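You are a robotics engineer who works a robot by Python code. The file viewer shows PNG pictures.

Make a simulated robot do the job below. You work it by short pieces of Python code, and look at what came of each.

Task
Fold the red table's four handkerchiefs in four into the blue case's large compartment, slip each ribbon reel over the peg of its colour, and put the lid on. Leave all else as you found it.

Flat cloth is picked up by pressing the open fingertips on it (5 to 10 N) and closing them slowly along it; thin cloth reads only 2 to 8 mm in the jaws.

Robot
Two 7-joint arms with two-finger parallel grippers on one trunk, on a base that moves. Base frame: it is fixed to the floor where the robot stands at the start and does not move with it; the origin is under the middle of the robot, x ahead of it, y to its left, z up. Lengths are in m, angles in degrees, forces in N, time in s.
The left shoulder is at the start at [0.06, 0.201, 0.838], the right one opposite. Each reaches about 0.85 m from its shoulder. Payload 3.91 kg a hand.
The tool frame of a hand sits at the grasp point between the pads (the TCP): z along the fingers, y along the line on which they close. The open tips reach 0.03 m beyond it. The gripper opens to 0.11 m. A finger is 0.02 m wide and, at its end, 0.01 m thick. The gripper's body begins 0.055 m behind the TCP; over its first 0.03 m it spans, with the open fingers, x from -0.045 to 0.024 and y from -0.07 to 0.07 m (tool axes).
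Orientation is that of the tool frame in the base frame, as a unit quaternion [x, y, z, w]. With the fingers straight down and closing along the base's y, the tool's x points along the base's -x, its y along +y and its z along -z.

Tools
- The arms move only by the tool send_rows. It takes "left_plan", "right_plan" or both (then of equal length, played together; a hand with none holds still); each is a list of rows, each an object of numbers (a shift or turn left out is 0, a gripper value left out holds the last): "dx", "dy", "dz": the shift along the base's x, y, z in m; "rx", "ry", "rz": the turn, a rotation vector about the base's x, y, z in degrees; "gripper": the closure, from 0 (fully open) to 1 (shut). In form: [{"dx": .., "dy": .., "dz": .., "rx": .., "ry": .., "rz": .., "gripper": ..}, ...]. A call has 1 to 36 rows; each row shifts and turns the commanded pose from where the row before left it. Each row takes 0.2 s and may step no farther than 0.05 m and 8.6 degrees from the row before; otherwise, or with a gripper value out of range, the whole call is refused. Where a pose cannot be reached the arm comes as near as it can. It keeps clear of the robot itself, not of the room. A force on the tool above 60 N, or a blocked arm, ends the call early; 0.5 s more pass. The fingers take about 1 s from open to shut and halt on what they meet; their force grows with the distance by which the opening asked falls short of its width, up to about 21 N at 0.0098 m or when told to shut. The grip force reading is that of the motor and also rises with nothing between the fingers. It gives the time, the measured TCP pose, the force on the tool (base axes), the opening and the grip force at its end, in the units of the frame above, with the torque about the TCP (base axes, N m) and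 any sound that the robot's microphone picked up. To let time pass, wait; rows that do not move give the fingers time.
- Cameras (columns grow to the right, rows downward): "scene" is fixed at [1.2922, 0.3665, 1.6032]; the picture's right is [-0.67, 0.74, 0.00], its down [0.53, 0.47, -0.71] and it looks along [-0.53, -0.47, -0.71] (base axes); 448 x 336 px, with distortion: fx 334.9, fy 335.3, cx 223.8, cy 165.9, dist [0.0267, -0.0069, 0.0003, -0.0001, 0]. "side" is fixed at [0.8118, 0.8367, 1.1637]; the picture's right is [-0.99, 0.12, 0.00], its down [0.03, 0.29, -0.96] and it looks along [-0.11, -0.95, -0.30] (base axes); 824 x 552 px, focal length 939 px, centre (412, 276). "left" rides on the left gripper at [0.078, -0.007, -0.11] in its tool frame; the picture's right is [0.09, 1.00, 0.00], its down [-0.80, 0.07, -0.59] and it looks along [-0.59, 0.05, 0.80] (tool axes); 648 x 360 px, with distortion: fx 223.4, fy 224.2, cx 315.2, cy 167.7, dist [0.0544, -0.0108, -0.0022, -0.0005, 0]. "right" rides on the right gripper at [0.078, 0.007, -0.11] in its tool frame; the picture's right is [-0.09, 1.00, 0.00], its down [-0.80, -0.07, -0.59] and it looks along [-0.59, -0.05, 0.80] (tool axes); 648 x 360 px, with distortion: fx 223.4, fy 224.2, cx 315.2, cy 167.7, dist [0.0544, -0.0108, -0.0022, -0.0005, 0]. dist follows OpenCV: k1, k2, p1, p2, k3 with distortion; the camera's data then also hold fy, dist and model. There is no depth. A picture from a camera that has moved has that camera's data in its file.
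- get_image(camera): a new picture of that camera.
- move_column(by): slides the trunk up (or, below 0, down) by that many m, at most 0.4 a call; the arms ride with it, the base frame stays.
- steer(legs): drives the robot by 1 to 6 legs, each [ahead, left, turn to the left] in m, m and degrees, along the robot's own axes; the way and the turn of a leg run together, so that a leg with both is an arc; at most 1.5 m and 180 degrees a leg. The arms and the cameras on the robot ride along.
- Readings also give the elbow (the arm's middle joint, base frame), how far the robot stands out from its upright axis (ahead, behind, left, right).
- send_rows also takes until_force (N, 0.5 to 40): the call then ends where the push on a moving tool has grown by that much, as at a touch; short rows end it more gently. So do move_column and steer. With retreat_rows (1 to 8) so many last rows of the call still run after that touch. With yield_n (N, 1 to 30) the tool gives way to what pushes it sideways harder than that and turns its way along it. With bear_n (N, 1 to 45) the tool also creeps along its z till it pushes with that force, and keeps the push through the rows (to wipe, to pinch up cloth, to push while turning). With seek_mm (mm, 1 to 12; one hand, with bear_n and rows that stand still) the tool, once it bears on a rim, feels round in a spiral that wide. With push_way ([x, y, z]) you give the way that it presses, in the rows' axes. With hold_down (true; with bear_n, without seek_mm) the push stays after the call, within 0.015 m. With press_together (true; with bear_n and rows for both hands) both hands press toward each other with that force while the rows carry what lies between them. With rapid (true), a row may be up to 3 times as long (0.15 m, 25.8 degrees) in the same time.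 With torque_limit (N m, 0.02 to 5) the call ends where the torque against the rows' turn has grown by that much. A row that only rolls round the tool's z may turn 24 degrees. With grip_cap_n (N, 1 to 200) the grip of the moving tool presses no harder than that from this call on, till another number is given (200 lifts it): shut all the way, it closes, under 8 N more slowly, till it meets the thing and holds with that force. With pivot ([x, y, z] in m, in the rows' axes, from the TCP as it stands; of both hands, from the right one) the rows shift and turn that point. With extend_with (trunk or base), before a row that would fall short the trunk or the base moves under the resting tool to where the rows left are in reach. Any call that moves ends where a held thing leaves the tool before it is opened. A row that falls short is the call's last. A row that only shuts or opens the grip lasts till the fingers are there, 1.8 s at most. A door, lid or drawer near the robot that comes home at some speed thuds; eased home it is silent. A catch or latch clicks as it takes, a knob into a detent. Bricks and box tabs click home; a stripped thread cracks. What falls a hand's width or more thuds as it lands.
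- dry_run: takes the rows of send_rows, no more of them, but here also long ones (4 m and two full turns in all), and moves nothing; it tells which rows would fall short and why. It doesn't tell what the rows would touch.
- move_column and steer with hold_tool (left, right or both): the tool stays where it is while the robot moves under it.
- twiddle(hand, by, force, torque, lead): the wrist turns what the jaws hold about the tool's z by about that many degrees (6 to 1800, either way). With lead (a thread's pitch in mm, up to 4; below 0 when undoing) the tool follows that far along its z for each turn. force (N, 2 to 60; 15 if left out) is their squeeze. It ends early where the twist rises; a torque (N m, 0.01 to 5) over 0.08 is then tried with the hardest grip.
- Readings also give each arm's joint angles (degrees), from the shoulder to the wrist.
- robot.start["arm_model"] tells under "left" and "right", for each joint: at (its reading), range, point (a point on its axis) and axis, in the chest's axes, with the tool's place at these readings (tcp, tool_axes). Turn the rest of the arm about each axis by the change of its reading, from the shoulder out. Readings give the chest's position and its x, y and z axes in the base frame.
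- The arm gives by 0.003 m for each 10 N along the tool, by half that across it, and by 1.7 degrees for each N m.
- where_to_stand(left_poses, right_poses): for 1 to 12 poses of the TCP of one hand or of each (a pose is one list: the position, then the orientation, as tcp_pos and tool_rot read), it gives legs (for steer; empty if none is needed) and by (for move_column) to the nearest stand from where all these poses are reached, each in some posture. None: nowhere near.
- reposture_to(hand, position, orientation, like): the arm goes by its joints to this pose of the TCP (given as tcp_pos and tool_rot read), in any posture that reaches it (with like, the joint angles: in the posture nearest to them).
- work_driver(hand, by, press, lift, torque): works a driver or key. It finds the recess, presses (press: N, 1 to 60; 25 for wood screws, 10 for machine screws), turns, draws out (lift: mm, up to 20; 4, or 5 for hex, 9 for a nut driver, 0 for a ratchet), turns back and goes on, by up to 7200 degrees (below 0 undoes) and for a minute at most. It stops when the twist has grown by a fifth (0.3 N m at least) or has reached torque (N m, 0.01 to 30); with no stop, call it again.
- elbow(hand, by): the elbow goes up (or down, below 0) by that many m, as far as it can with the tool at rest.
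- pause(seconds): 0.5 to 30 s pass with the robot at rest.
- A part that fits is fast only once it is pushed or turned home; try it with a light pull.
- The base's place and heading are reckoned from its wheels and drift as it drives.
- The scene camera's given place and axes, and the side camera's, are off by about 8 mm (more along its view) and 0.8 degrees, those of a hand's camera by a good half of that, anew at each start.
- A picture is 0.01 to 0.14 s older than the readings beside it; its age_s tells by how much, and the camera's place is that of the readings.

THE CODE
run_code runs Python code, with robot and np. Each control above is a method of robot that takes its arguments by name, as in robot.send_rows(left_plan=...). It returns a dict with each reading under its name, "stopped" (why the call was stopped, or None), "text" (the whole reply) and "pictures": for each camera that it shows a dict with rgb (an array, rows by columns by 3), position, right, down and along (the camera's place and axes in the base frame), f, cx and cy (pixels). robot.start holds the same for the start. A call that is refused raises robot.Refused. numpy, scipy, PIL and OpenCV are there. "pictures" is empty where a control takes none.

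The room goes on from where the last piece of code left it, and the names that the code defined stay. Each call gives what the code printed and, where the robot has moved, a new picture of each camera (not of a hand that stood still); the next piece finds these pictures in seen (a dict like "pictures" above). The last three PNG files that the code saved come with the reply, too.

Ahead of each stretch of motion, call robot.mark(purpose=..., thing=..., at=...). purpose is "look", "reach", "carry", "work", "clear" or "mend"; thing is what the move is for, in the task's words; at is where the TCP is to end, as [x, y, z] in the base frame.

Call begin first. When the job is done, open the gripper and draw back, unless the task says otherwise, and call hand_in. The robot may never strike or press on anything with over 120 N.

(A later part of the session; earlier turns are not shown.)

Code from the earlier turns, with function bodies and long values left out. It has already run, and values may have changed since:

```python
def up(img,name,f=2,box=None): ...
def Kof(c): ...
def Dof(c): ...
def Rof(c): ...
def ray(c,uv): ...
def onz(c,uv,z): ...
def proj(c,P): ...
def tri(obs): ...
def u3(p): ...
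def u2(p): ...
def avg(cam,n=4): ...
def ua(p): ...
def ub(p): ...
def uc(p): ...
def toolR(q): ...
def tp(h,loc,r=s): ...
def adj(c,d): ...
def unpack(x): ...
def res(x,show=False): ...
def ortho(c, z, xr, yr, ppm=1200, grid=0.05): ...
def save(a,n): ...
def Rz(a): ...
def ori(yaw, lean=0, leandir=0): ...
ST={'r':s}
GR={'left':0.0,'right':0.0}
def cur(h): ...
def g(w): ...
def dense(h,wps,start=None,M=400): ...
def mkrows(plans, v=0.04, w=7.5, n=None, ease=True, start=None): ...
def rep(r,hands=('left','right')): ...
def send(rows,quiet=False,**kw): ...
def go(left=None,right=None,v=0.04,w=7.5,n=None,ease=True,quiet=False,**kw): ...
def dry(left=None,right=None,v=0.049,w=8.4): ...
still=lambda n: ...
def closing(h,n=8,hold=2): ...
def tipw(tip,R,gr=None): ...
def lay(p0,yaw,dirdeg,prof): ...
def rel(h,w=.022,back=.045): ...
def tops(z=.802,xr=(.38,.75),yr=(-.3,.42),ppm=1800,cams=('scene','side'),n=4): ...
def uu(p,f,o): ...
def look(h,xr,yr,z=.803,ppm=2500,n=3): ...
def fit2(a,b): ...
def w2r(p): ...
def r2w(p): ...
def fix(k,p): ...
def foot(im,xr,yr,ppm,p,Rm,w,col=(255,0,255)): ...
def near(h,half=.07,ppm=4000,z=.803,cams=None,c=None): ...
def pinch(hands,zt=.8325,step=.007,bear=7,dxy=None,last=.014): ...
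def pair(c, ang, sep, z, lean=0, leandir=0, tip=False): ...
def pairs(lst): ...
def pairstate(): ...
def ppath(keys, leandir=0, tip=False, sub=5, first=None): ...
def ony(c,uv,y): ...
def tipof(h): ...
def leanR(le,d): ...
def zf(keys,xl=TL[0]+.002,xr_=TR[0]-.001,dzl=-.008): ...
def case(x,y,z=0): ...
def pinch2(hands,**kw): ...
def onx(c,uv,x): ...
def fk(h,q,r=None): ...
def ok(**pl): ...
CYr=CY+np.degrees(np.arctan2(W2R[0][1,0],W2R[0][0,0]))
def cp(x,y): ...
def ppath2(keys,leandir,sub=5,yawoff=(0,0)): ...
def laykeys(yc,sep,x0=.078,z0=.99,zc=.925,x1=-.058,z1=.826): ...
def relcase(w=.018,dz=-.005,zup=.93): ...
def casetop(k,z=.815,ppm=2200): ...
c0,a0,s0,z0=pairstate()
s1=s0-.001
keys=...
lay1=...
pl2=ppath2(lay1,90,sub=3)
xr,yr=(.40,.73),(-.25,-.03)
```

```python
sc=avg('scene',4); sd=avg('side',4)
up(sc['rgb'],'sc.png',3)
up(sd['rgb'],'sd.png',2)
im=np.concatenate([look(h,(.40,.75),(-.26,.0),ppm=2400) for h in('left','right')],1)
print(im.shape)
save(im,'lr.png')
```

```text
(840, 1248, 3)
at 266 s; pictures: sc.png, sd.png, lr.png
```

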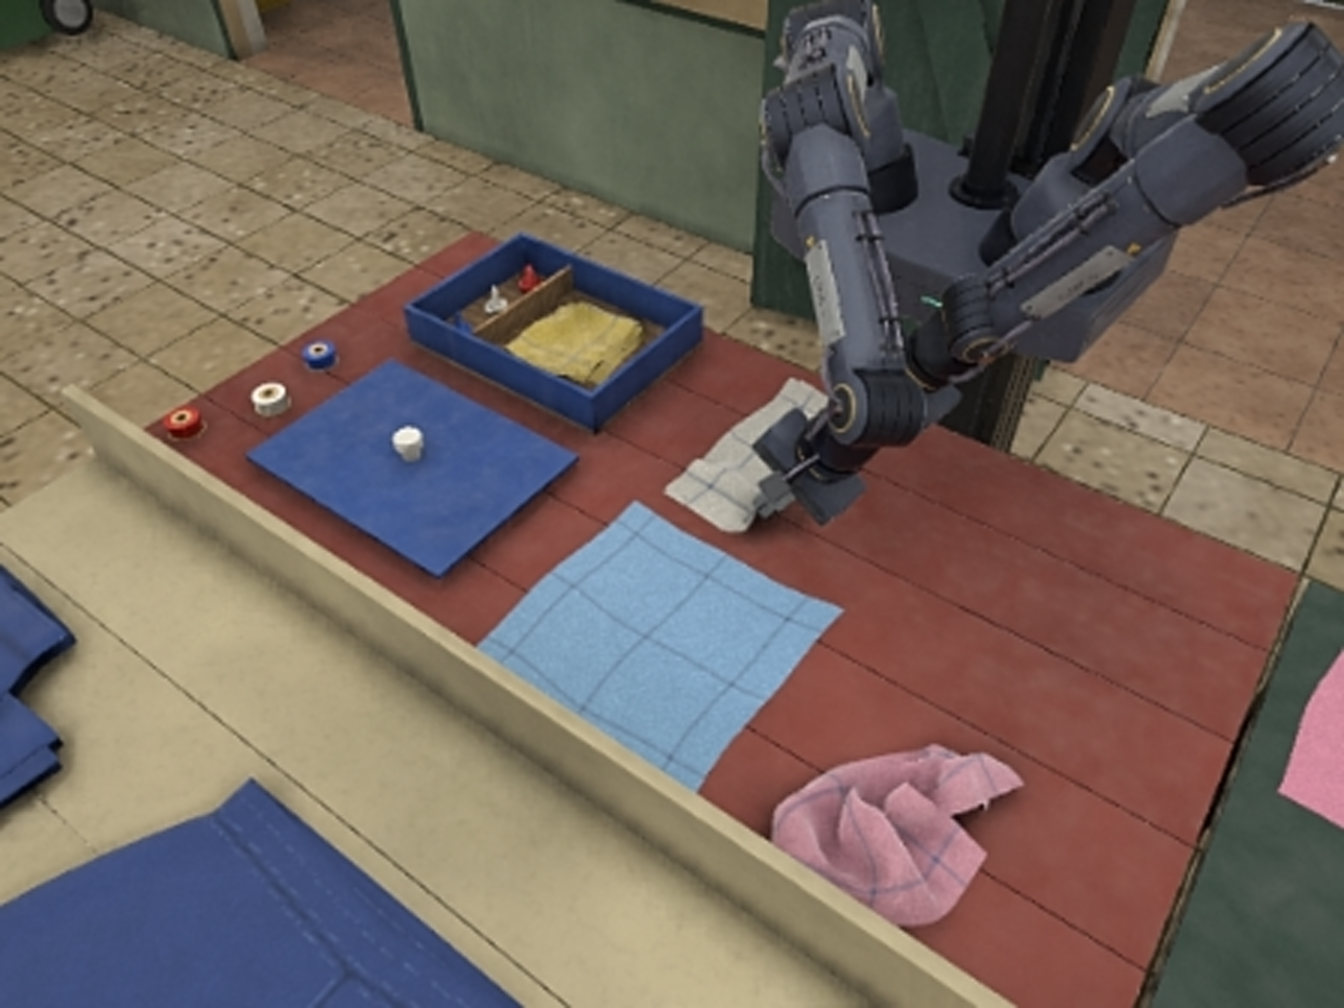

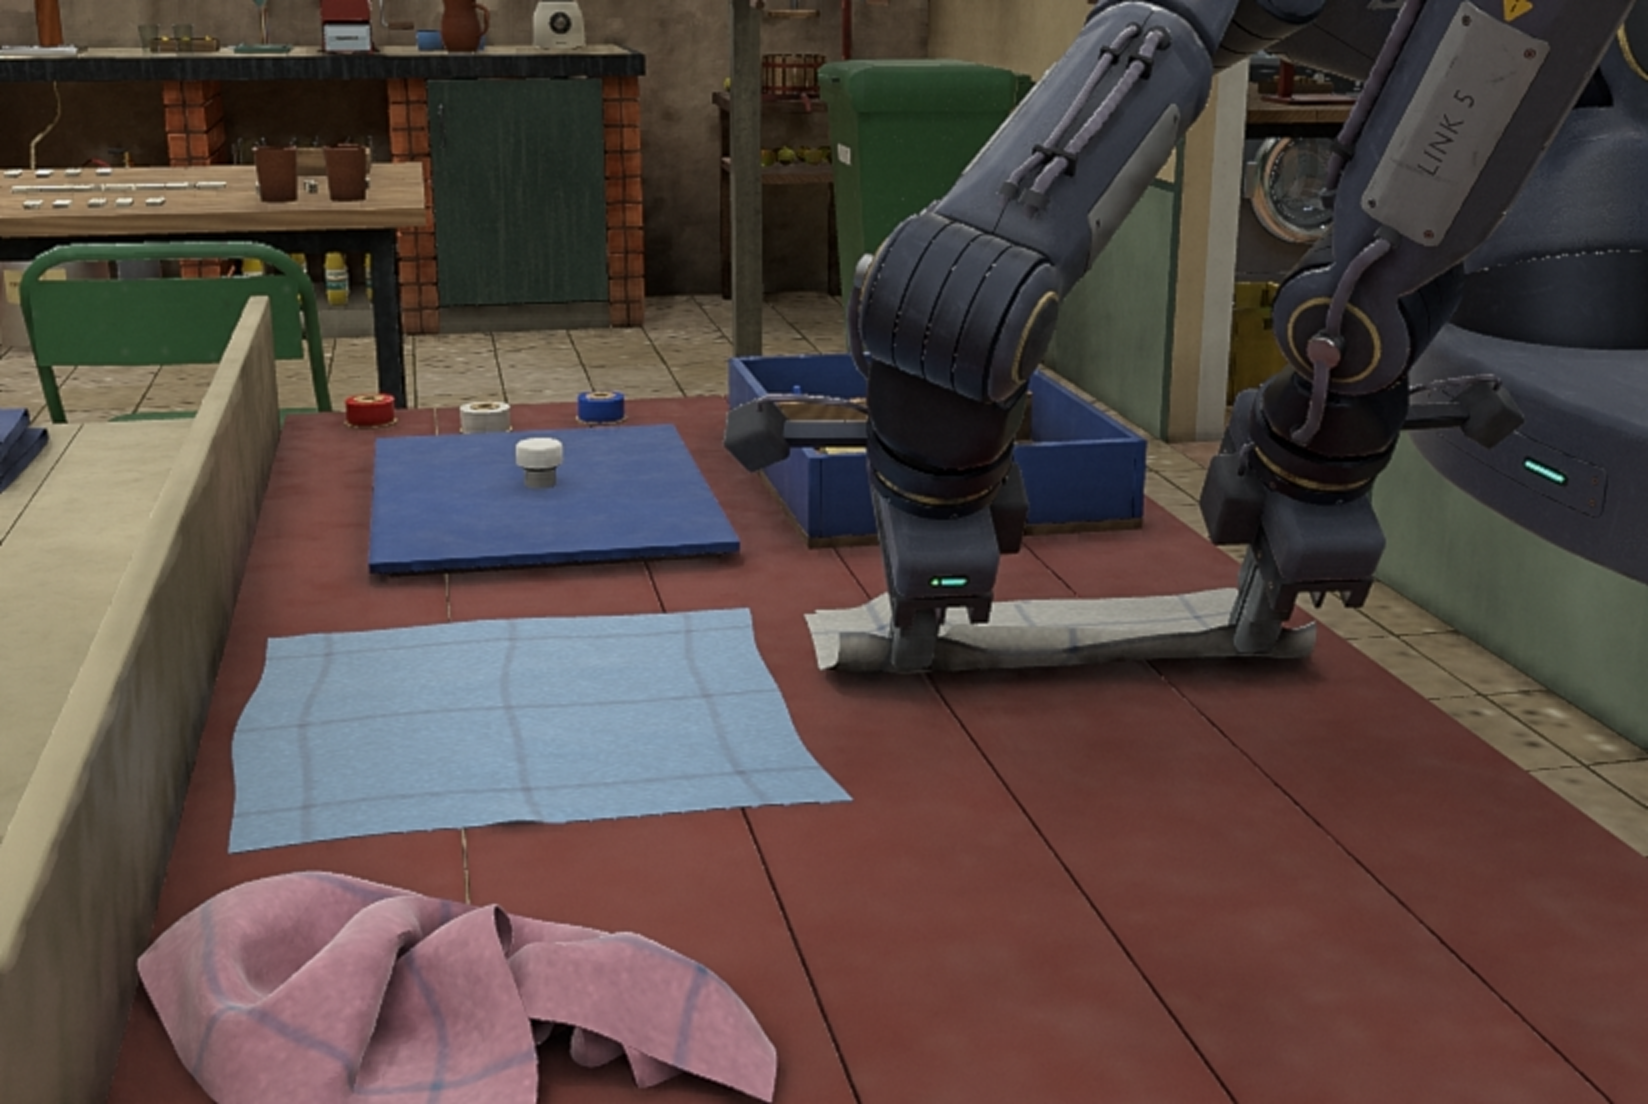

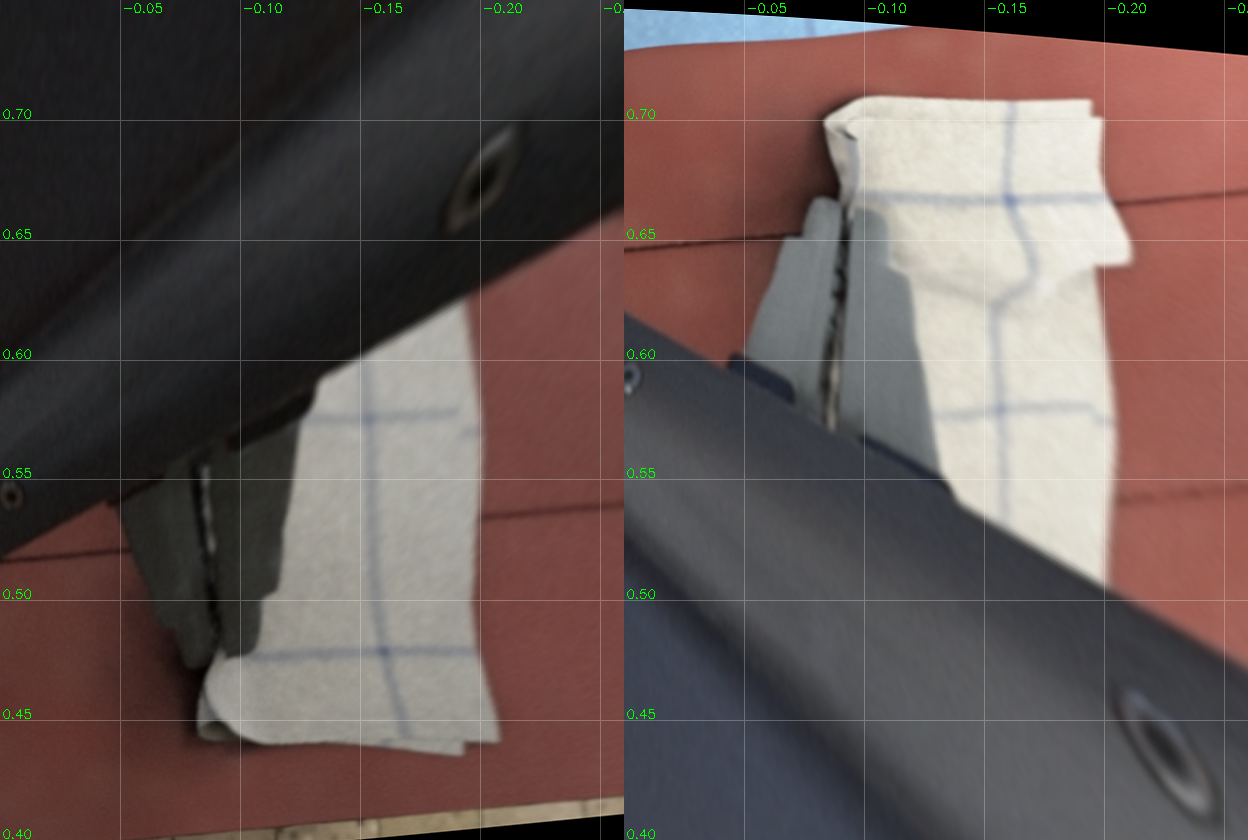

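```python
keys=[(.5683,-.0849,90,.1876,.817,30),(.5683,-.073,90,.1876,.838,26),(.569,-.073,87,.185,.862,17),(.571,-.098,62,.165,.885,7),(.574,-.135,22,.135,.880,1),(.575,-.146,0,.118,.850,0)]
P=ppath2(keys,90,sub=3)
n=len(P['left'])
gs=np.interp(np.arange(n),[0,5,10,n],[g(.02),g(.02),g(.045),g(.045)])
P={h:[(p,R,float(gg)) for (p,R),gg in zip(P[h],gs)] for h in P}
if ok(**P):
    robot.mark(purpose='clear',thing='white handkerchief',at=[.5683,-.06,.865])
    send({h:[dict(gripper=g(.02))] for h in('left','right')},quiet=True)
    robot.mark(purpose='reach',thing='white handkerchief',at=[float(x) for x in P['right'][-1][0]])
    r=go(**P,v=.03)
    im=np.concatenate([near('left',.075,3000),near('right',.075,3000)],1)
    save(im,'n.png')
    save(tops(xr=(.40,.76),yr=(-.28,.02),ppm=2200),'t.png')
```

```text
every row is in reach
t 270.4 stopped: None
  left [ 0.5738 -0.0873  0.8798] z-axis [-0.003 -0.006 -1.   ] x-axis [-0.     1.    -0.006] F [0.1, 0.6, -0.1] w 0.0447 gf 0.0 q [5.7, 55.9, 30.8, 103.8, -62.4, 51.9, -24.0]
  right [ 0.5746 -0.2054  0.8803] z-axis [-0.003 -0.006 -1.   ] x-axis [ 0.003 -1.     0.006] F [0.1, -0.3, 0.2] w 0.0441 gf 0.0 q [-21.3, 52.0, -2.3, 102.4, -29.8, 36.6, -44.6]
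   ["left joints allow a turn about the tool's z of: [150.0, -150.0]", "right joints allow a turn about the tool's z of: [150.0, -150.0]"]
at 270 s; pictures: scene, right, left, side, n.png, t.png
```

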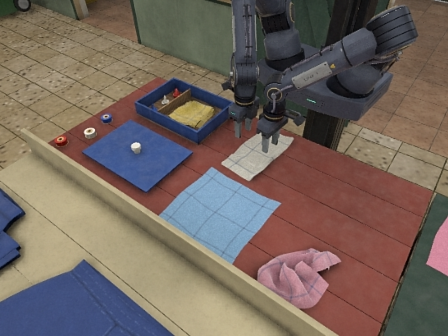

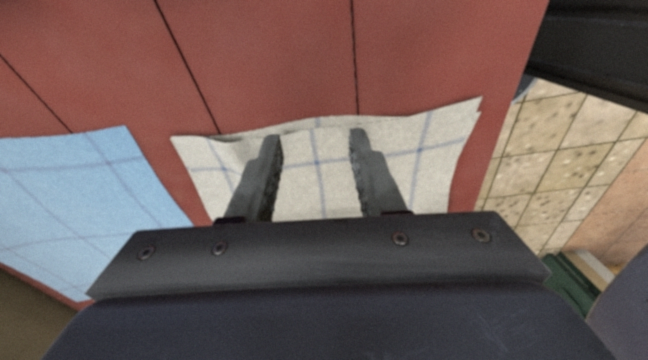

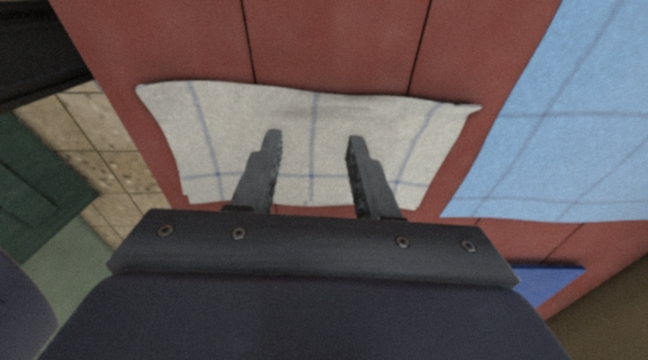

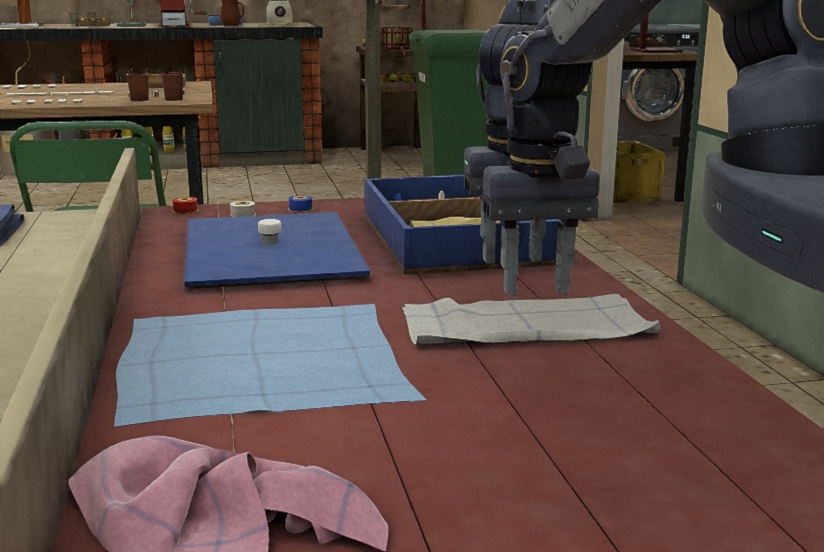

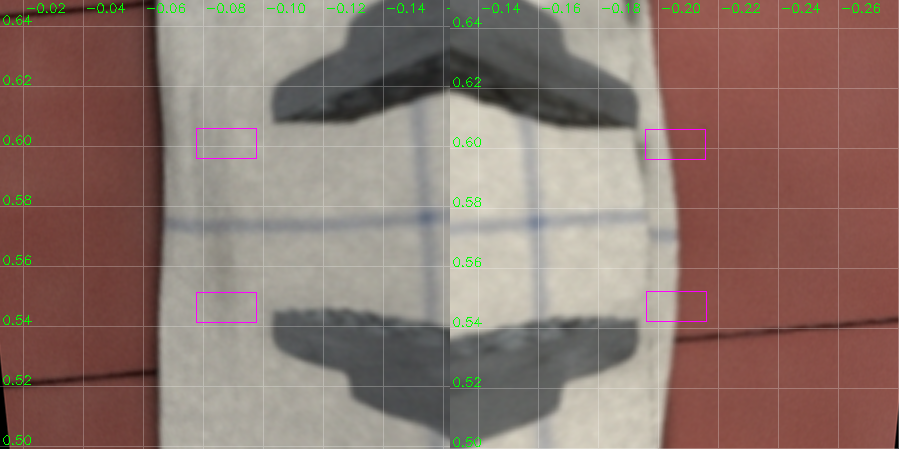

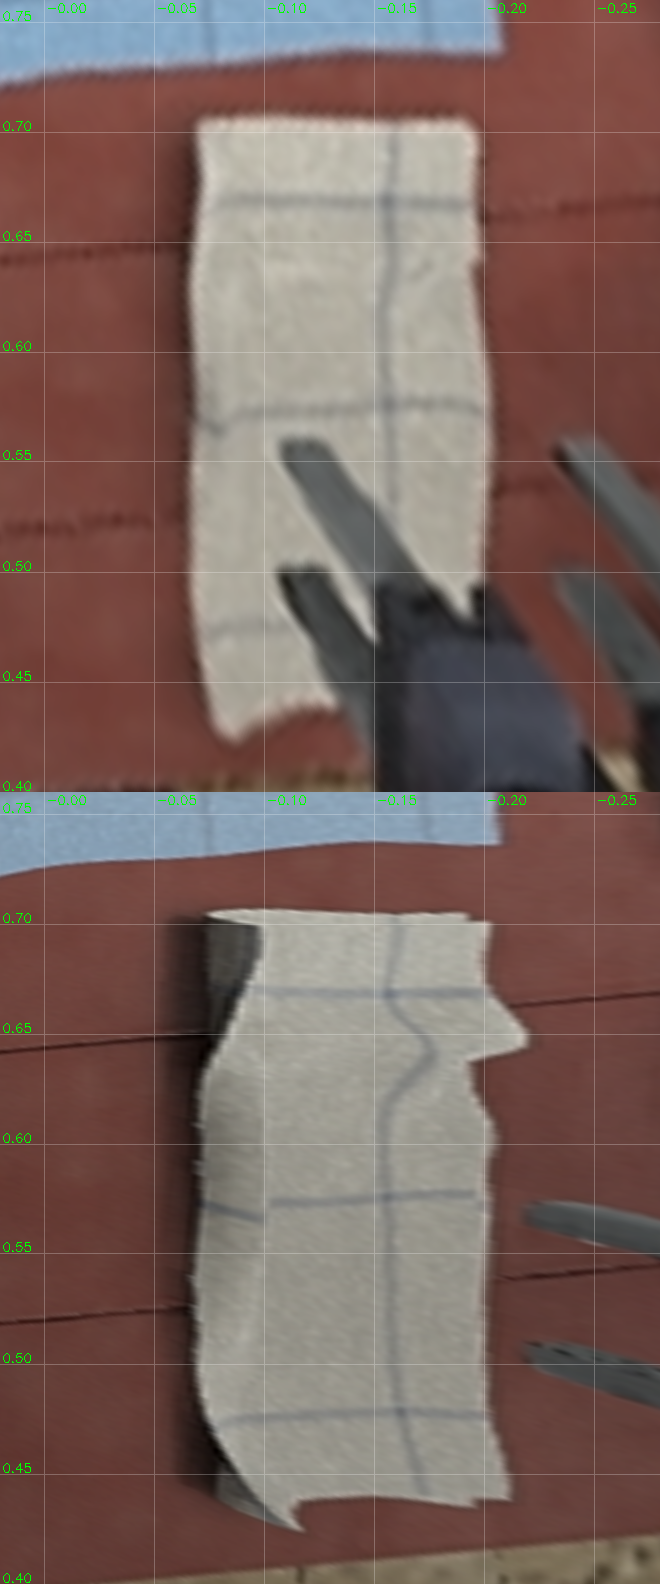

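```python
im=near('right',.045,9000,z=.803)
a=im.astype(float); a=np.clip((a-90)*2.0,0,255).astype(np.uint8)
save(np.concatenate([im,a],1),'n.png')
```

```text
at 270 s; pictures: n.png
```

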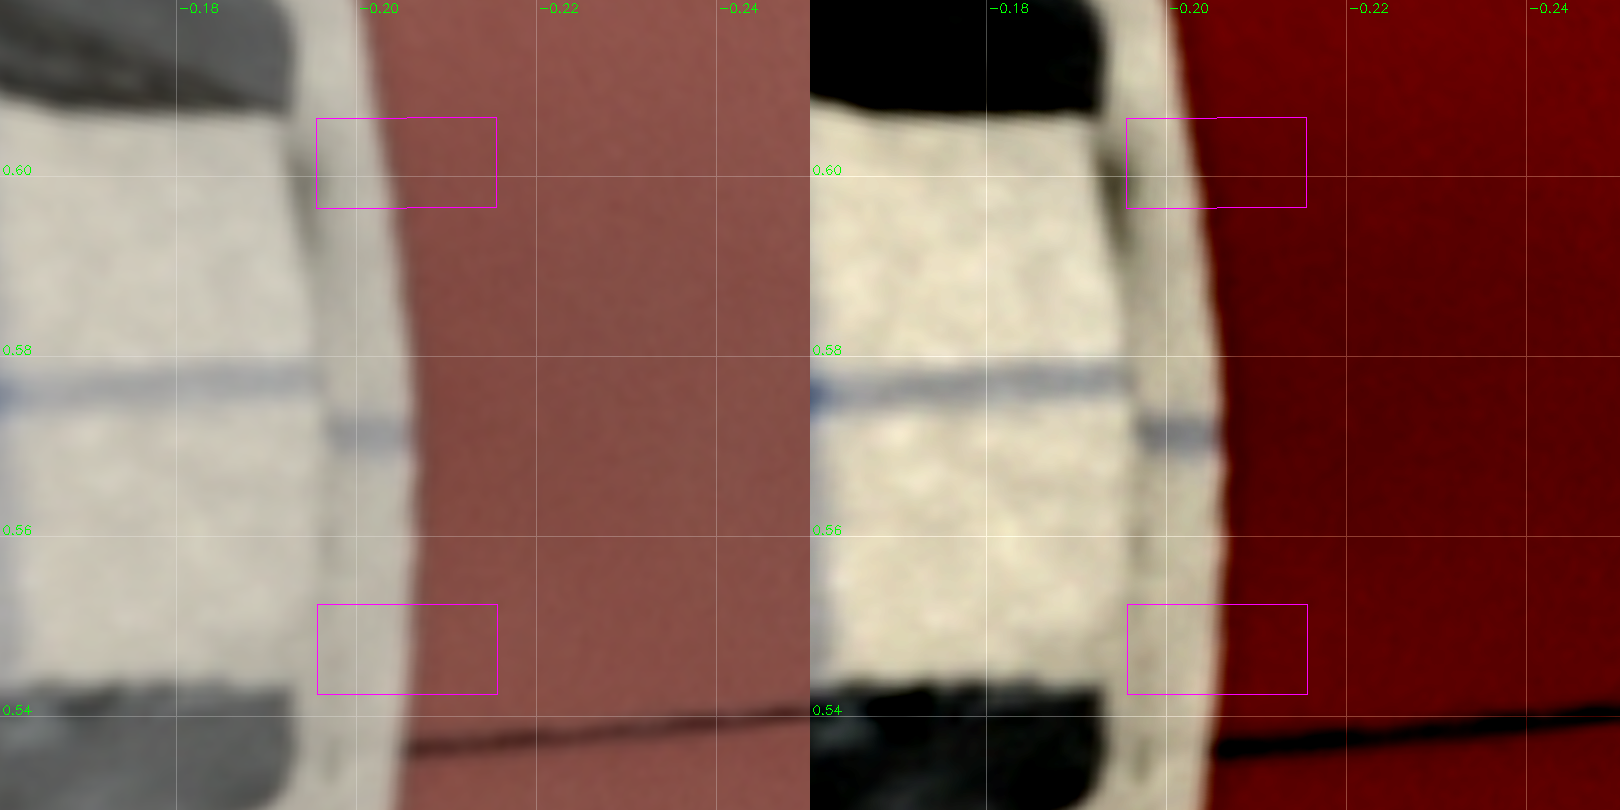

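```python
robot.mark(purpose='reach',thing='white handkerchief',at=[.572,-.207,.837])
r=go(left=[((.5725,-.084,.840),ori(-90),g(.045))],right=[((.572,-.2070,.837),ori(92),g(.042))],v=.02)
im=near('right',.045,9000,z=.803)
a=im.astype(float); a=np.clip((a-90)*2.0,0,255).astype(np.uint8)
save(np.concatenate([im,a],1),'n.png')
p=avg('right',4); up(p['rgb'],'r.png',6,(240,90,400,190))
```

```text
t 271.6 stopped: None
  left [ 0.5731 -0.0842  0.8404] z-axis [ 0.003  0.    -1.   ] x-axis [-0.003  1.    -0.   ] F [0.3, 0.2, 0.1] w 0.0447 gf 0.1 q [5.8, 60.6, 27.6, 103.4, -67.8, 48.1, -20.6]
  right [ 0.5721 -0.2071  0.8367] z-axis [ 0.001  0.007 -1.   ] x-axis [ 0.034 -0.999 -0.007] F [0.2, -0.3, 0.1] w 0.0441 gf 0.1 q [-20.1, 57.7, -3.9, 102.4, -32.3, 29.8, -44.6]
   ["left joints allow a turn about the tool's z of: [150.0, -150.0]", "right joints allow a turn about the tool's z of: [160.0, -150.0]"]
at 272 s; pictures: scene, right, left, side, n.png, r.png
```

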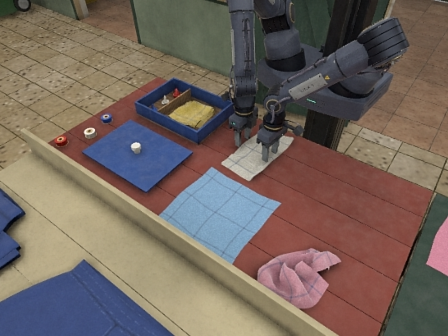

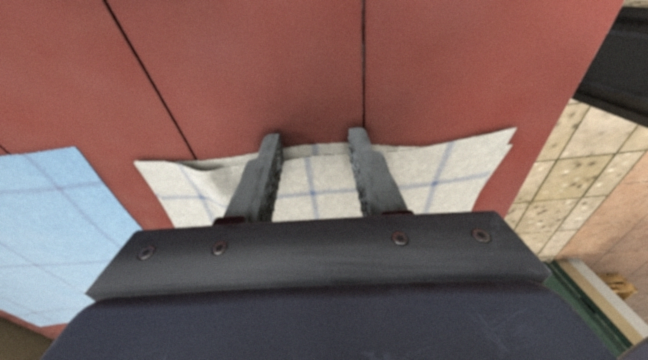

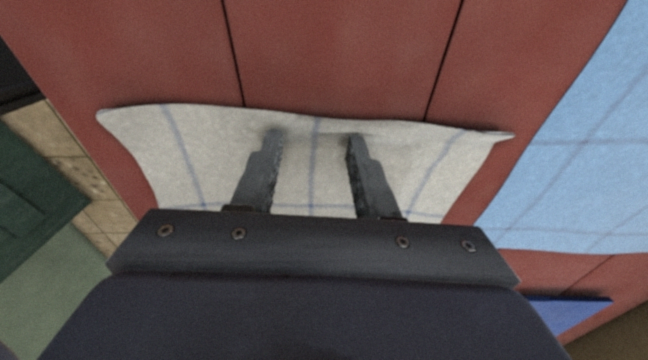

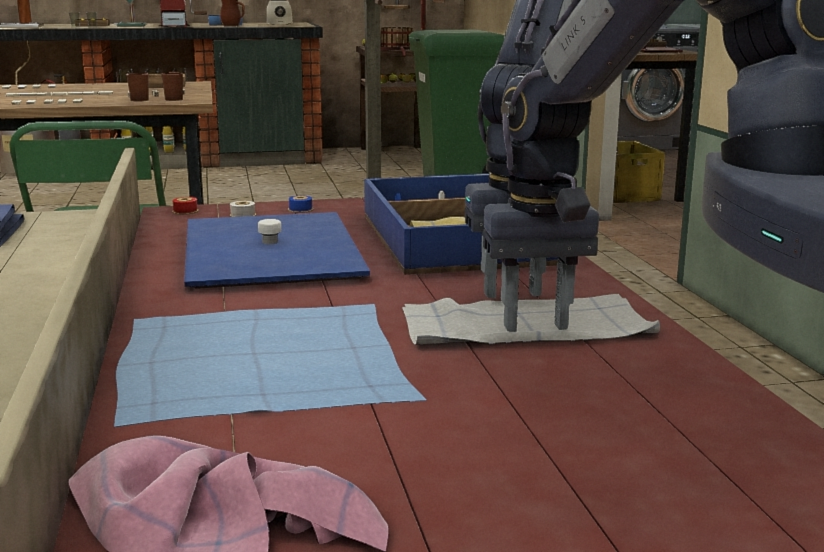

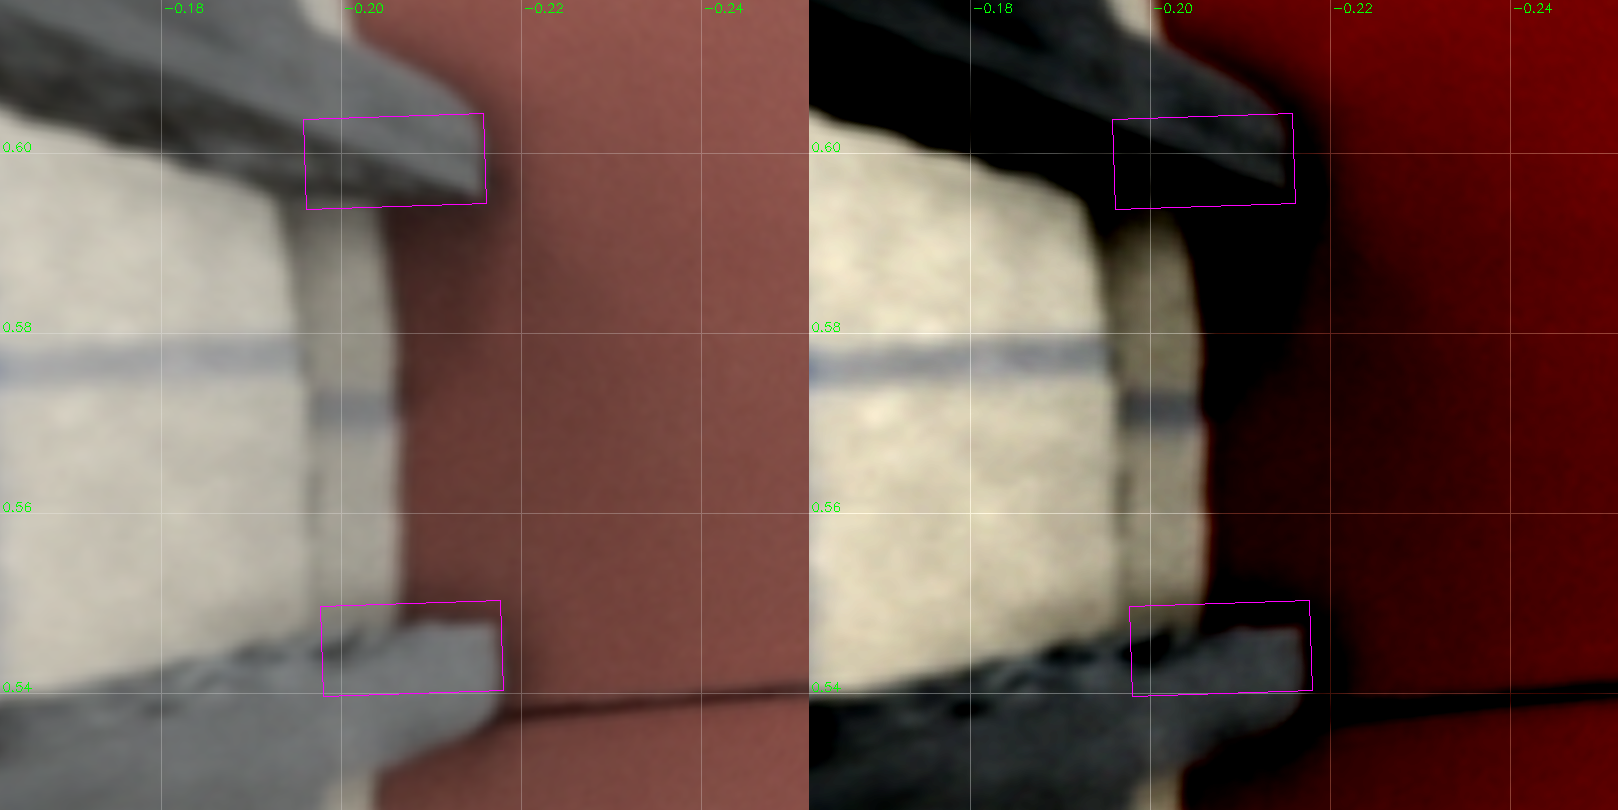

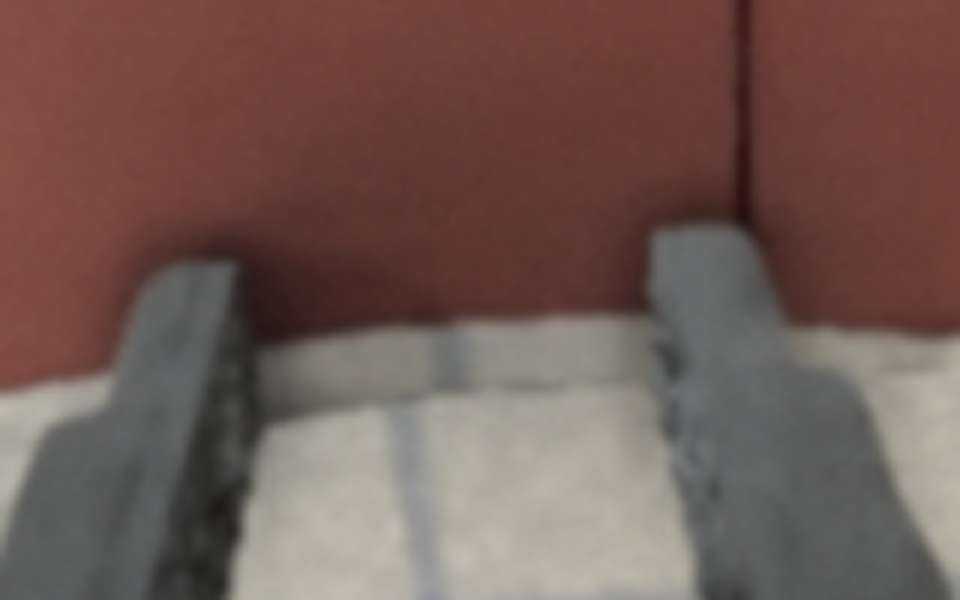

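```python
robot.mark(purpose='work',thing='white handkerchief',at=[.572,-.207,.832])
r=pinch2(['left','right'],zt=.832,step=.006)
p=avg('right',3); q=avg('left',3)
up(np.concatenate([p['rgb'][60:220,160:480],q['rgb'][60:220,160:480]],0),'r.png',4)
```

```text
t 280.6 stopped: None
  left [ 0.573  -0.0845  0.8316] z-axis [ 0.  0. -1.] x-axis [-0.001  1.     0.   ] F [0.1, 0.8, 7.1] w 0.006 gf 2.4 q [5.6, 61.8, 26.6, 102.9, -68.6, 47.2, -20.5]
  right [ 0.5726 -0.2063  0.8315] z-axis [-0.002  0.007 -1.   ] x-axis [ 0.034 -0.999 -0.007] F [-0.4, -0.1, 7.0] w 0.0018 gf 21.0 q [-19.9, 58.7, -3.9, 101.7, -32.4, 29.7, -44.6]
   ["left joints allow a turn about the tool's z of: [150.0, -150.0]", "right joints allow a turn about the tool's z of: [160.0, -150.0]"]
t 281.7 stopped: None
  left [ 0.5732 -0.0846  0.8316] z-axis [ 0.  0. -1.] x-axis [0. 1. 0.] F [-1.2, 0.8, 4.8] w 0.0018 gf 20.4 q [5.6, 61.8, 26.6, 102.8, -68.4, 47.3, -20.7]
   ["left joints allow a turn about the tool's z of: [150.0, -150.0]"]
at 282 s; pictures: scene, right, left, side, r.png
```

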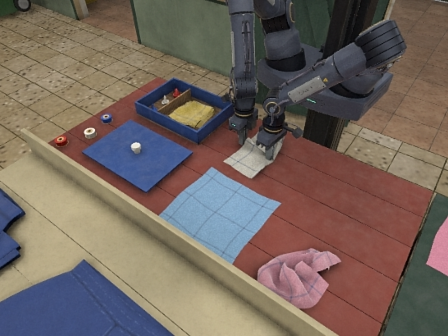

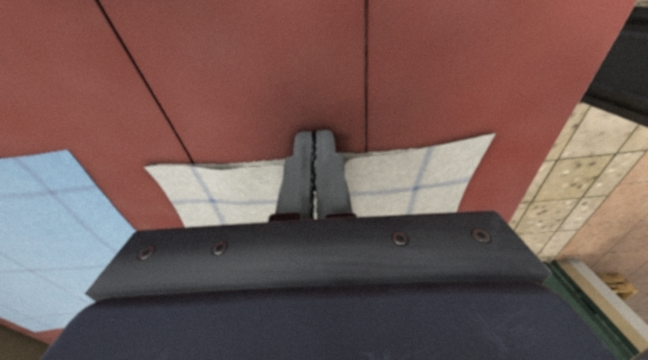

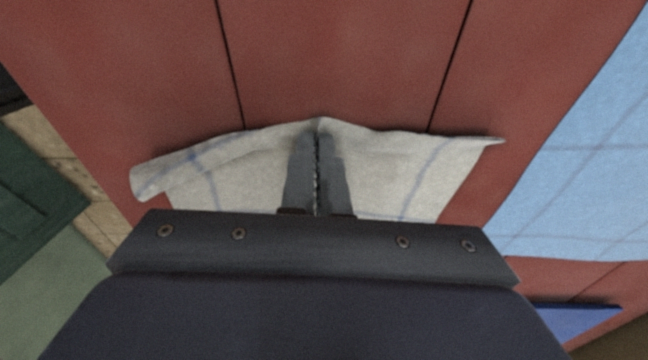

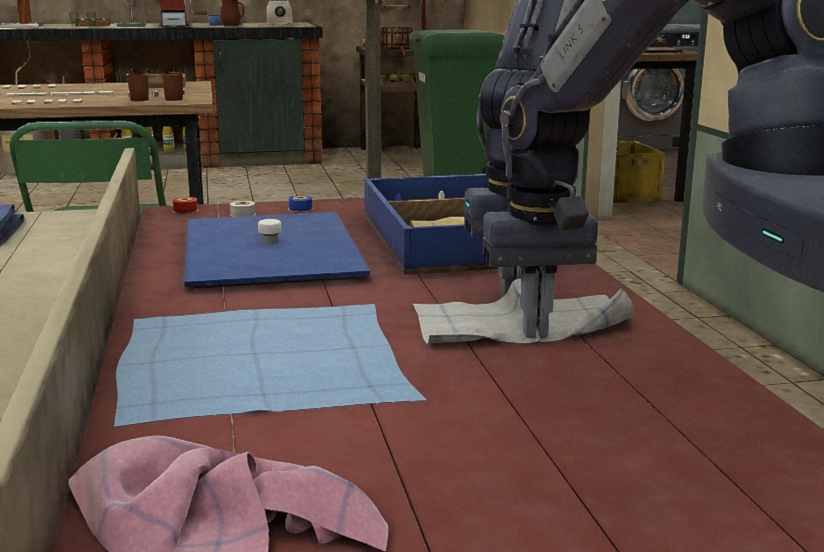

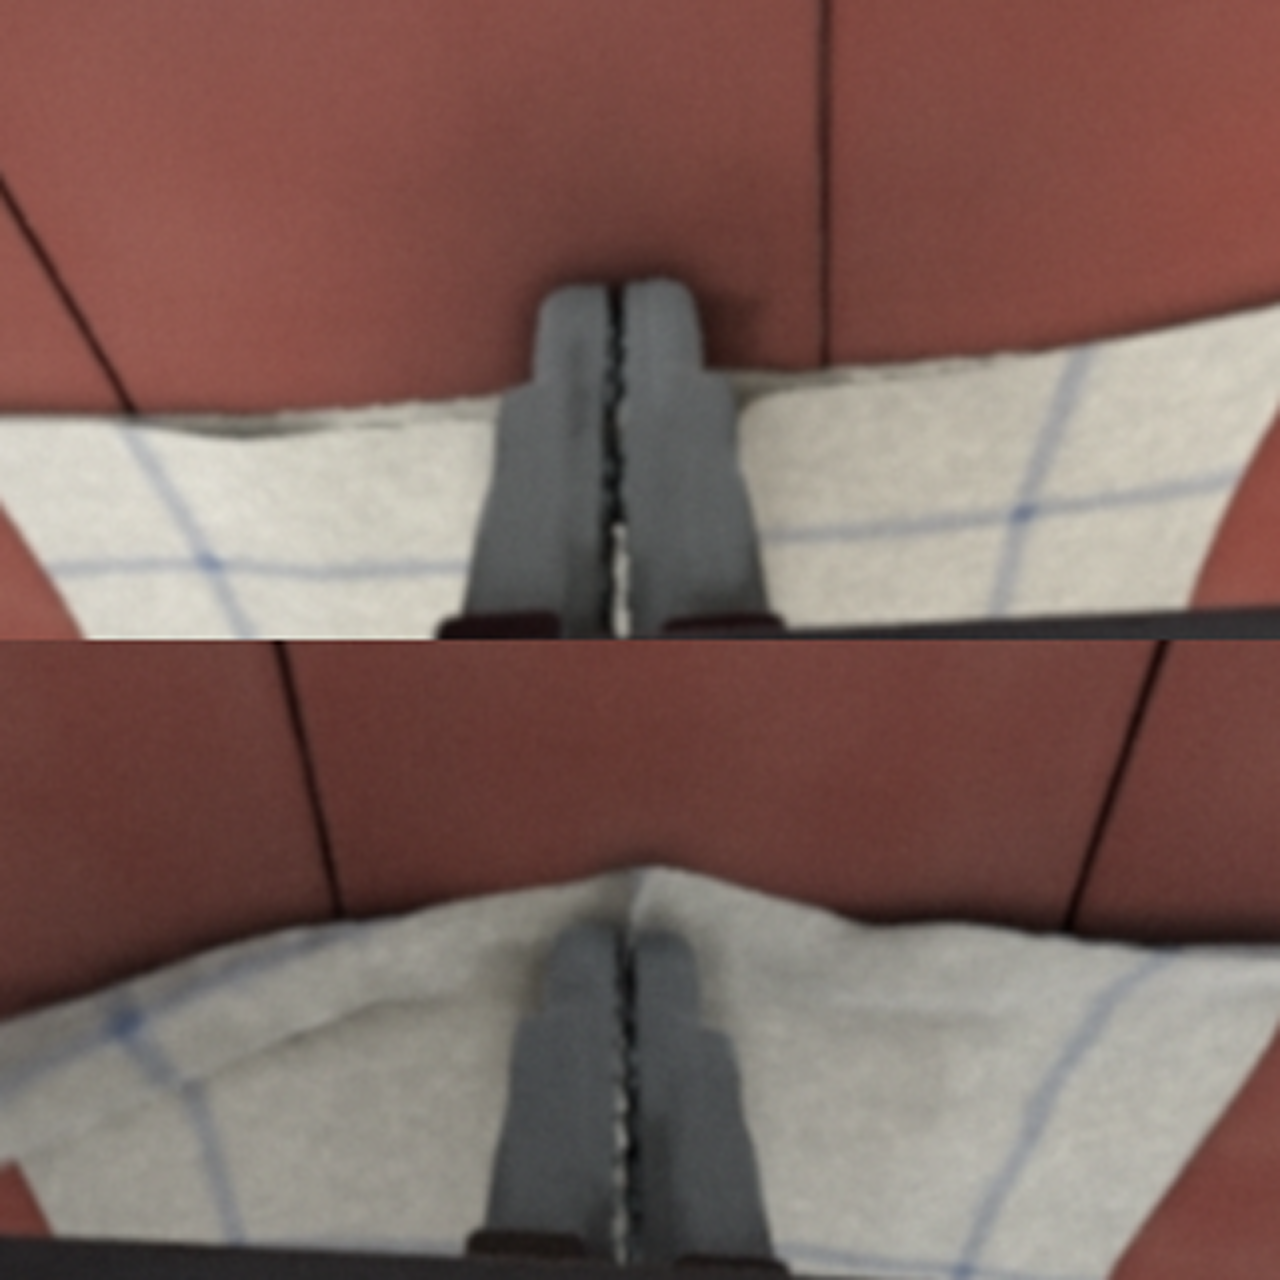

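```python
c0,a0,s0,z0=pairstate(); print(c0,a0,s0,z0)
robot.mark(purpose='carry',thing='white handkerchief',at=[.572,-.205,.885])
pl,Rl=cur('left');pr,Rr=cur('right')
r=go(left=[(pl+[0,-.0015,.052],Rl)],right=[(pr+[0,.0015,.052],Rr)],v=.015)
p=avg('right',3); q=avg('left',3)
up(np.concatenate([p['rgb'][60:220,160:480],q['rgb'][60:220,160:480]],0),'r.png',4)
sd=avg('side',3); up(sd['rgb'],'sd.png',4,(380,200,700,380))
```

```text
[ 0.5729 -0.1454] -0.28270714409827286 0.12160148025414823 0.83155
t 283.5 stopped: None
  left [ 0.5729 -0.0855  0.8817] z-axis [ 0.  0. -1.] x-axis [0. 1. 0.] F [0.0, 0.6, 0.0] w 0.0018 gf 20.3 q [5.5, 55.3, 30.5, 104.3, -62.3, 51.8, -23.9]
  right [ 0.572  -0.2049  0.8813] z-axis [-0.003  0.003 -1.   ] x-axis [ 0.034 -0.999 -0.003] F [-0.1, 0.0, -0.1] w 0.0018 gf 21.0 q [-20.7, 51.5, -1.5, 103.1, -30.5, 36.3, -45.8]
   ["left joints allow a turn about the tool's z of: [150.0, -150.0]", "right joints allow a turn about the tool's z of: [150.0, -150.0]"]
at 283 s; pictures: scene, right, left, side, r.png, sd.png
```

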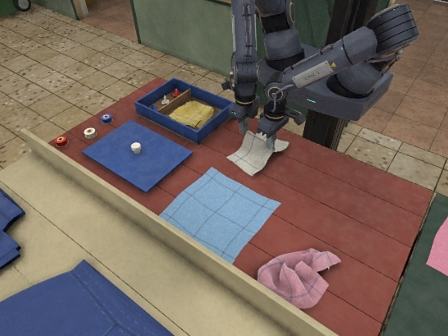

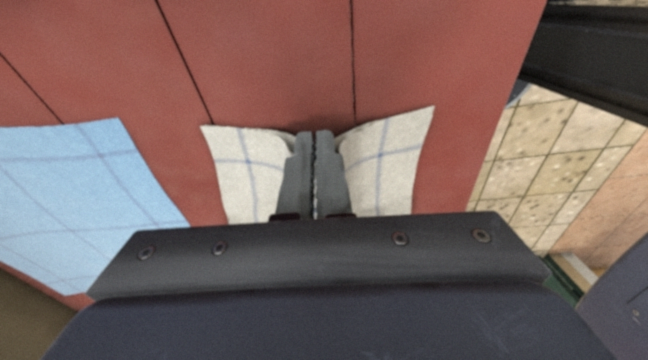

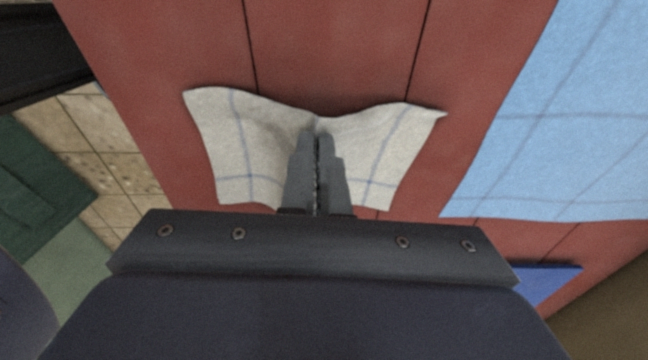

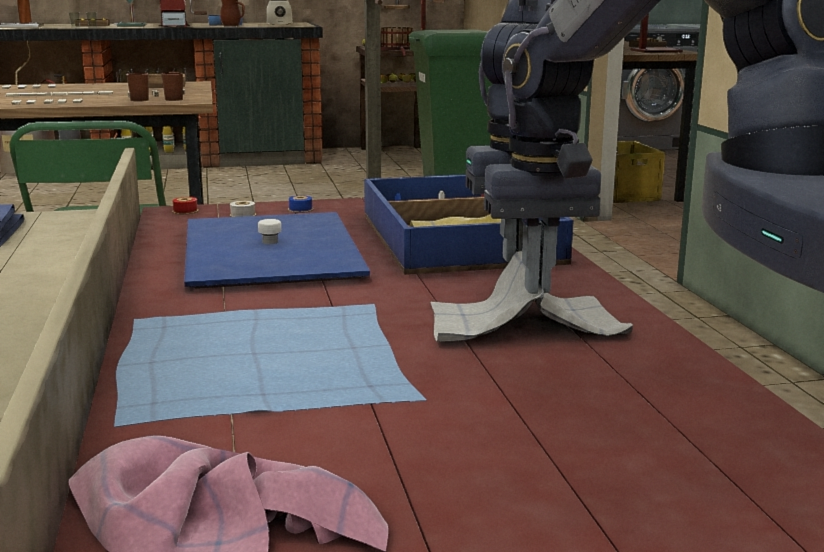

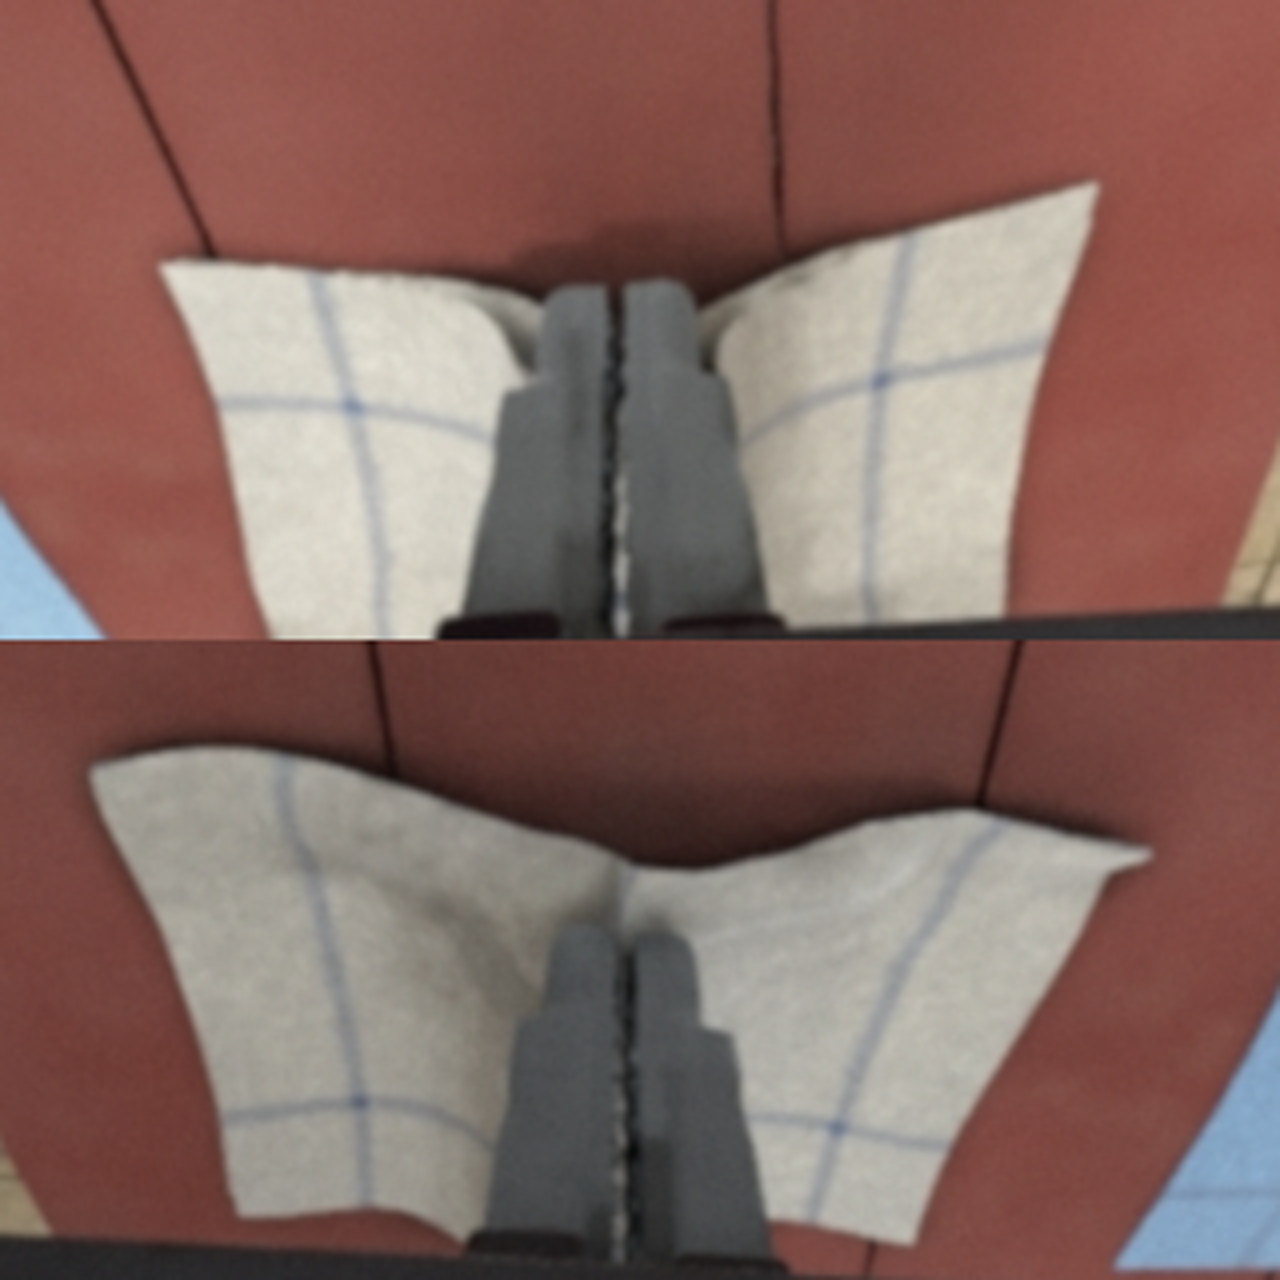

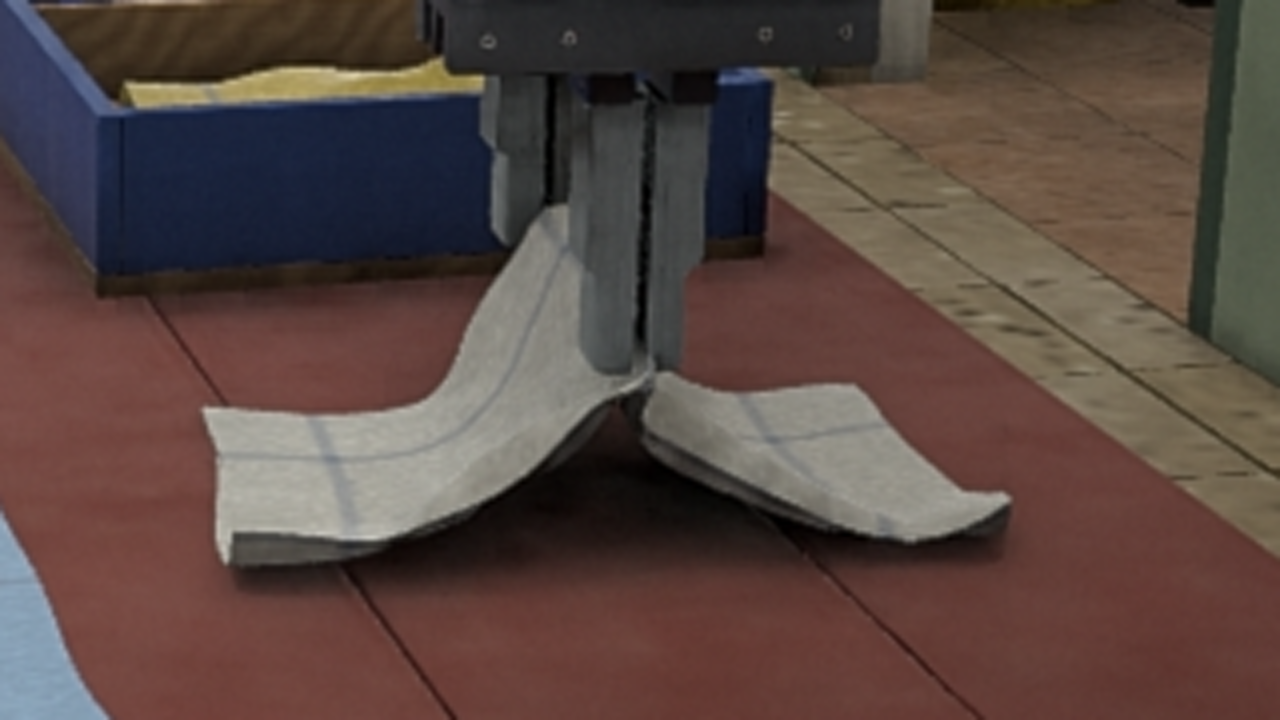

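```python
c0,a0,s0,z0=pairstate(); YC=.058; SEP=s0
keys=[(*c0,a0,s0,z0-.03,0),(c0[0],c0[1]-.003,a0,s0,.93,1),(c0[0]+.012,c0[1]-.04,1.5,s0,.985,5),(*cp(.06,YC+.11),CYr,s0,1.005,11),(*cp(.078,YC),CYr,s0,1.0,15)]
P=ppath2(keys,180+CYr,sub=3)
if ok(**P):
    robot.mark(purpose='carry',thing='white handkerchief',at=[float(x) for x in P['right'][-1][0]])
    r=go(**P,v=.025)
    sd=avg('side',3); up(sd['rgb'],'sd.png',4,(320,40,640,300))
    sc=avg('scene',3); up(sc['rgb'],'sc.png',7,(110,30,290,170))
```

```text
every row is in reach
t 288.2 stopped: None
  left [ 0.6481 -0.3664  1.0285] z-axis [ 0.256  0.024 -0.966] x-axis [-0.09   0.996  0.001] F [-0.4, -0.1, 0.6] w 0.0018 gf 20.0 q [-34.5, 72.8, 33.4, 50.1, -59.2, 78.2, -17.7]
  right [ 0.6579 -0.4853  1.0286] z-axis [ 0.26   0.026 -0.965] x-axis [ 0.09  -0.996 -0.002] F [0.3, 0.0, 0.1] w 0.0018 gf 21.2 q [12.9, 24.8, 1.5, 93.8, -21.8, 44.3, -96.0]
   ["left joints allow a turn about the tool's z of: [150.0, -150.0]", "right joints allow a turn about the tool's z of: [150.0, -90.0]"]
at 289 s; pictures: scene, right, left, side, sd.png, sc.png
```

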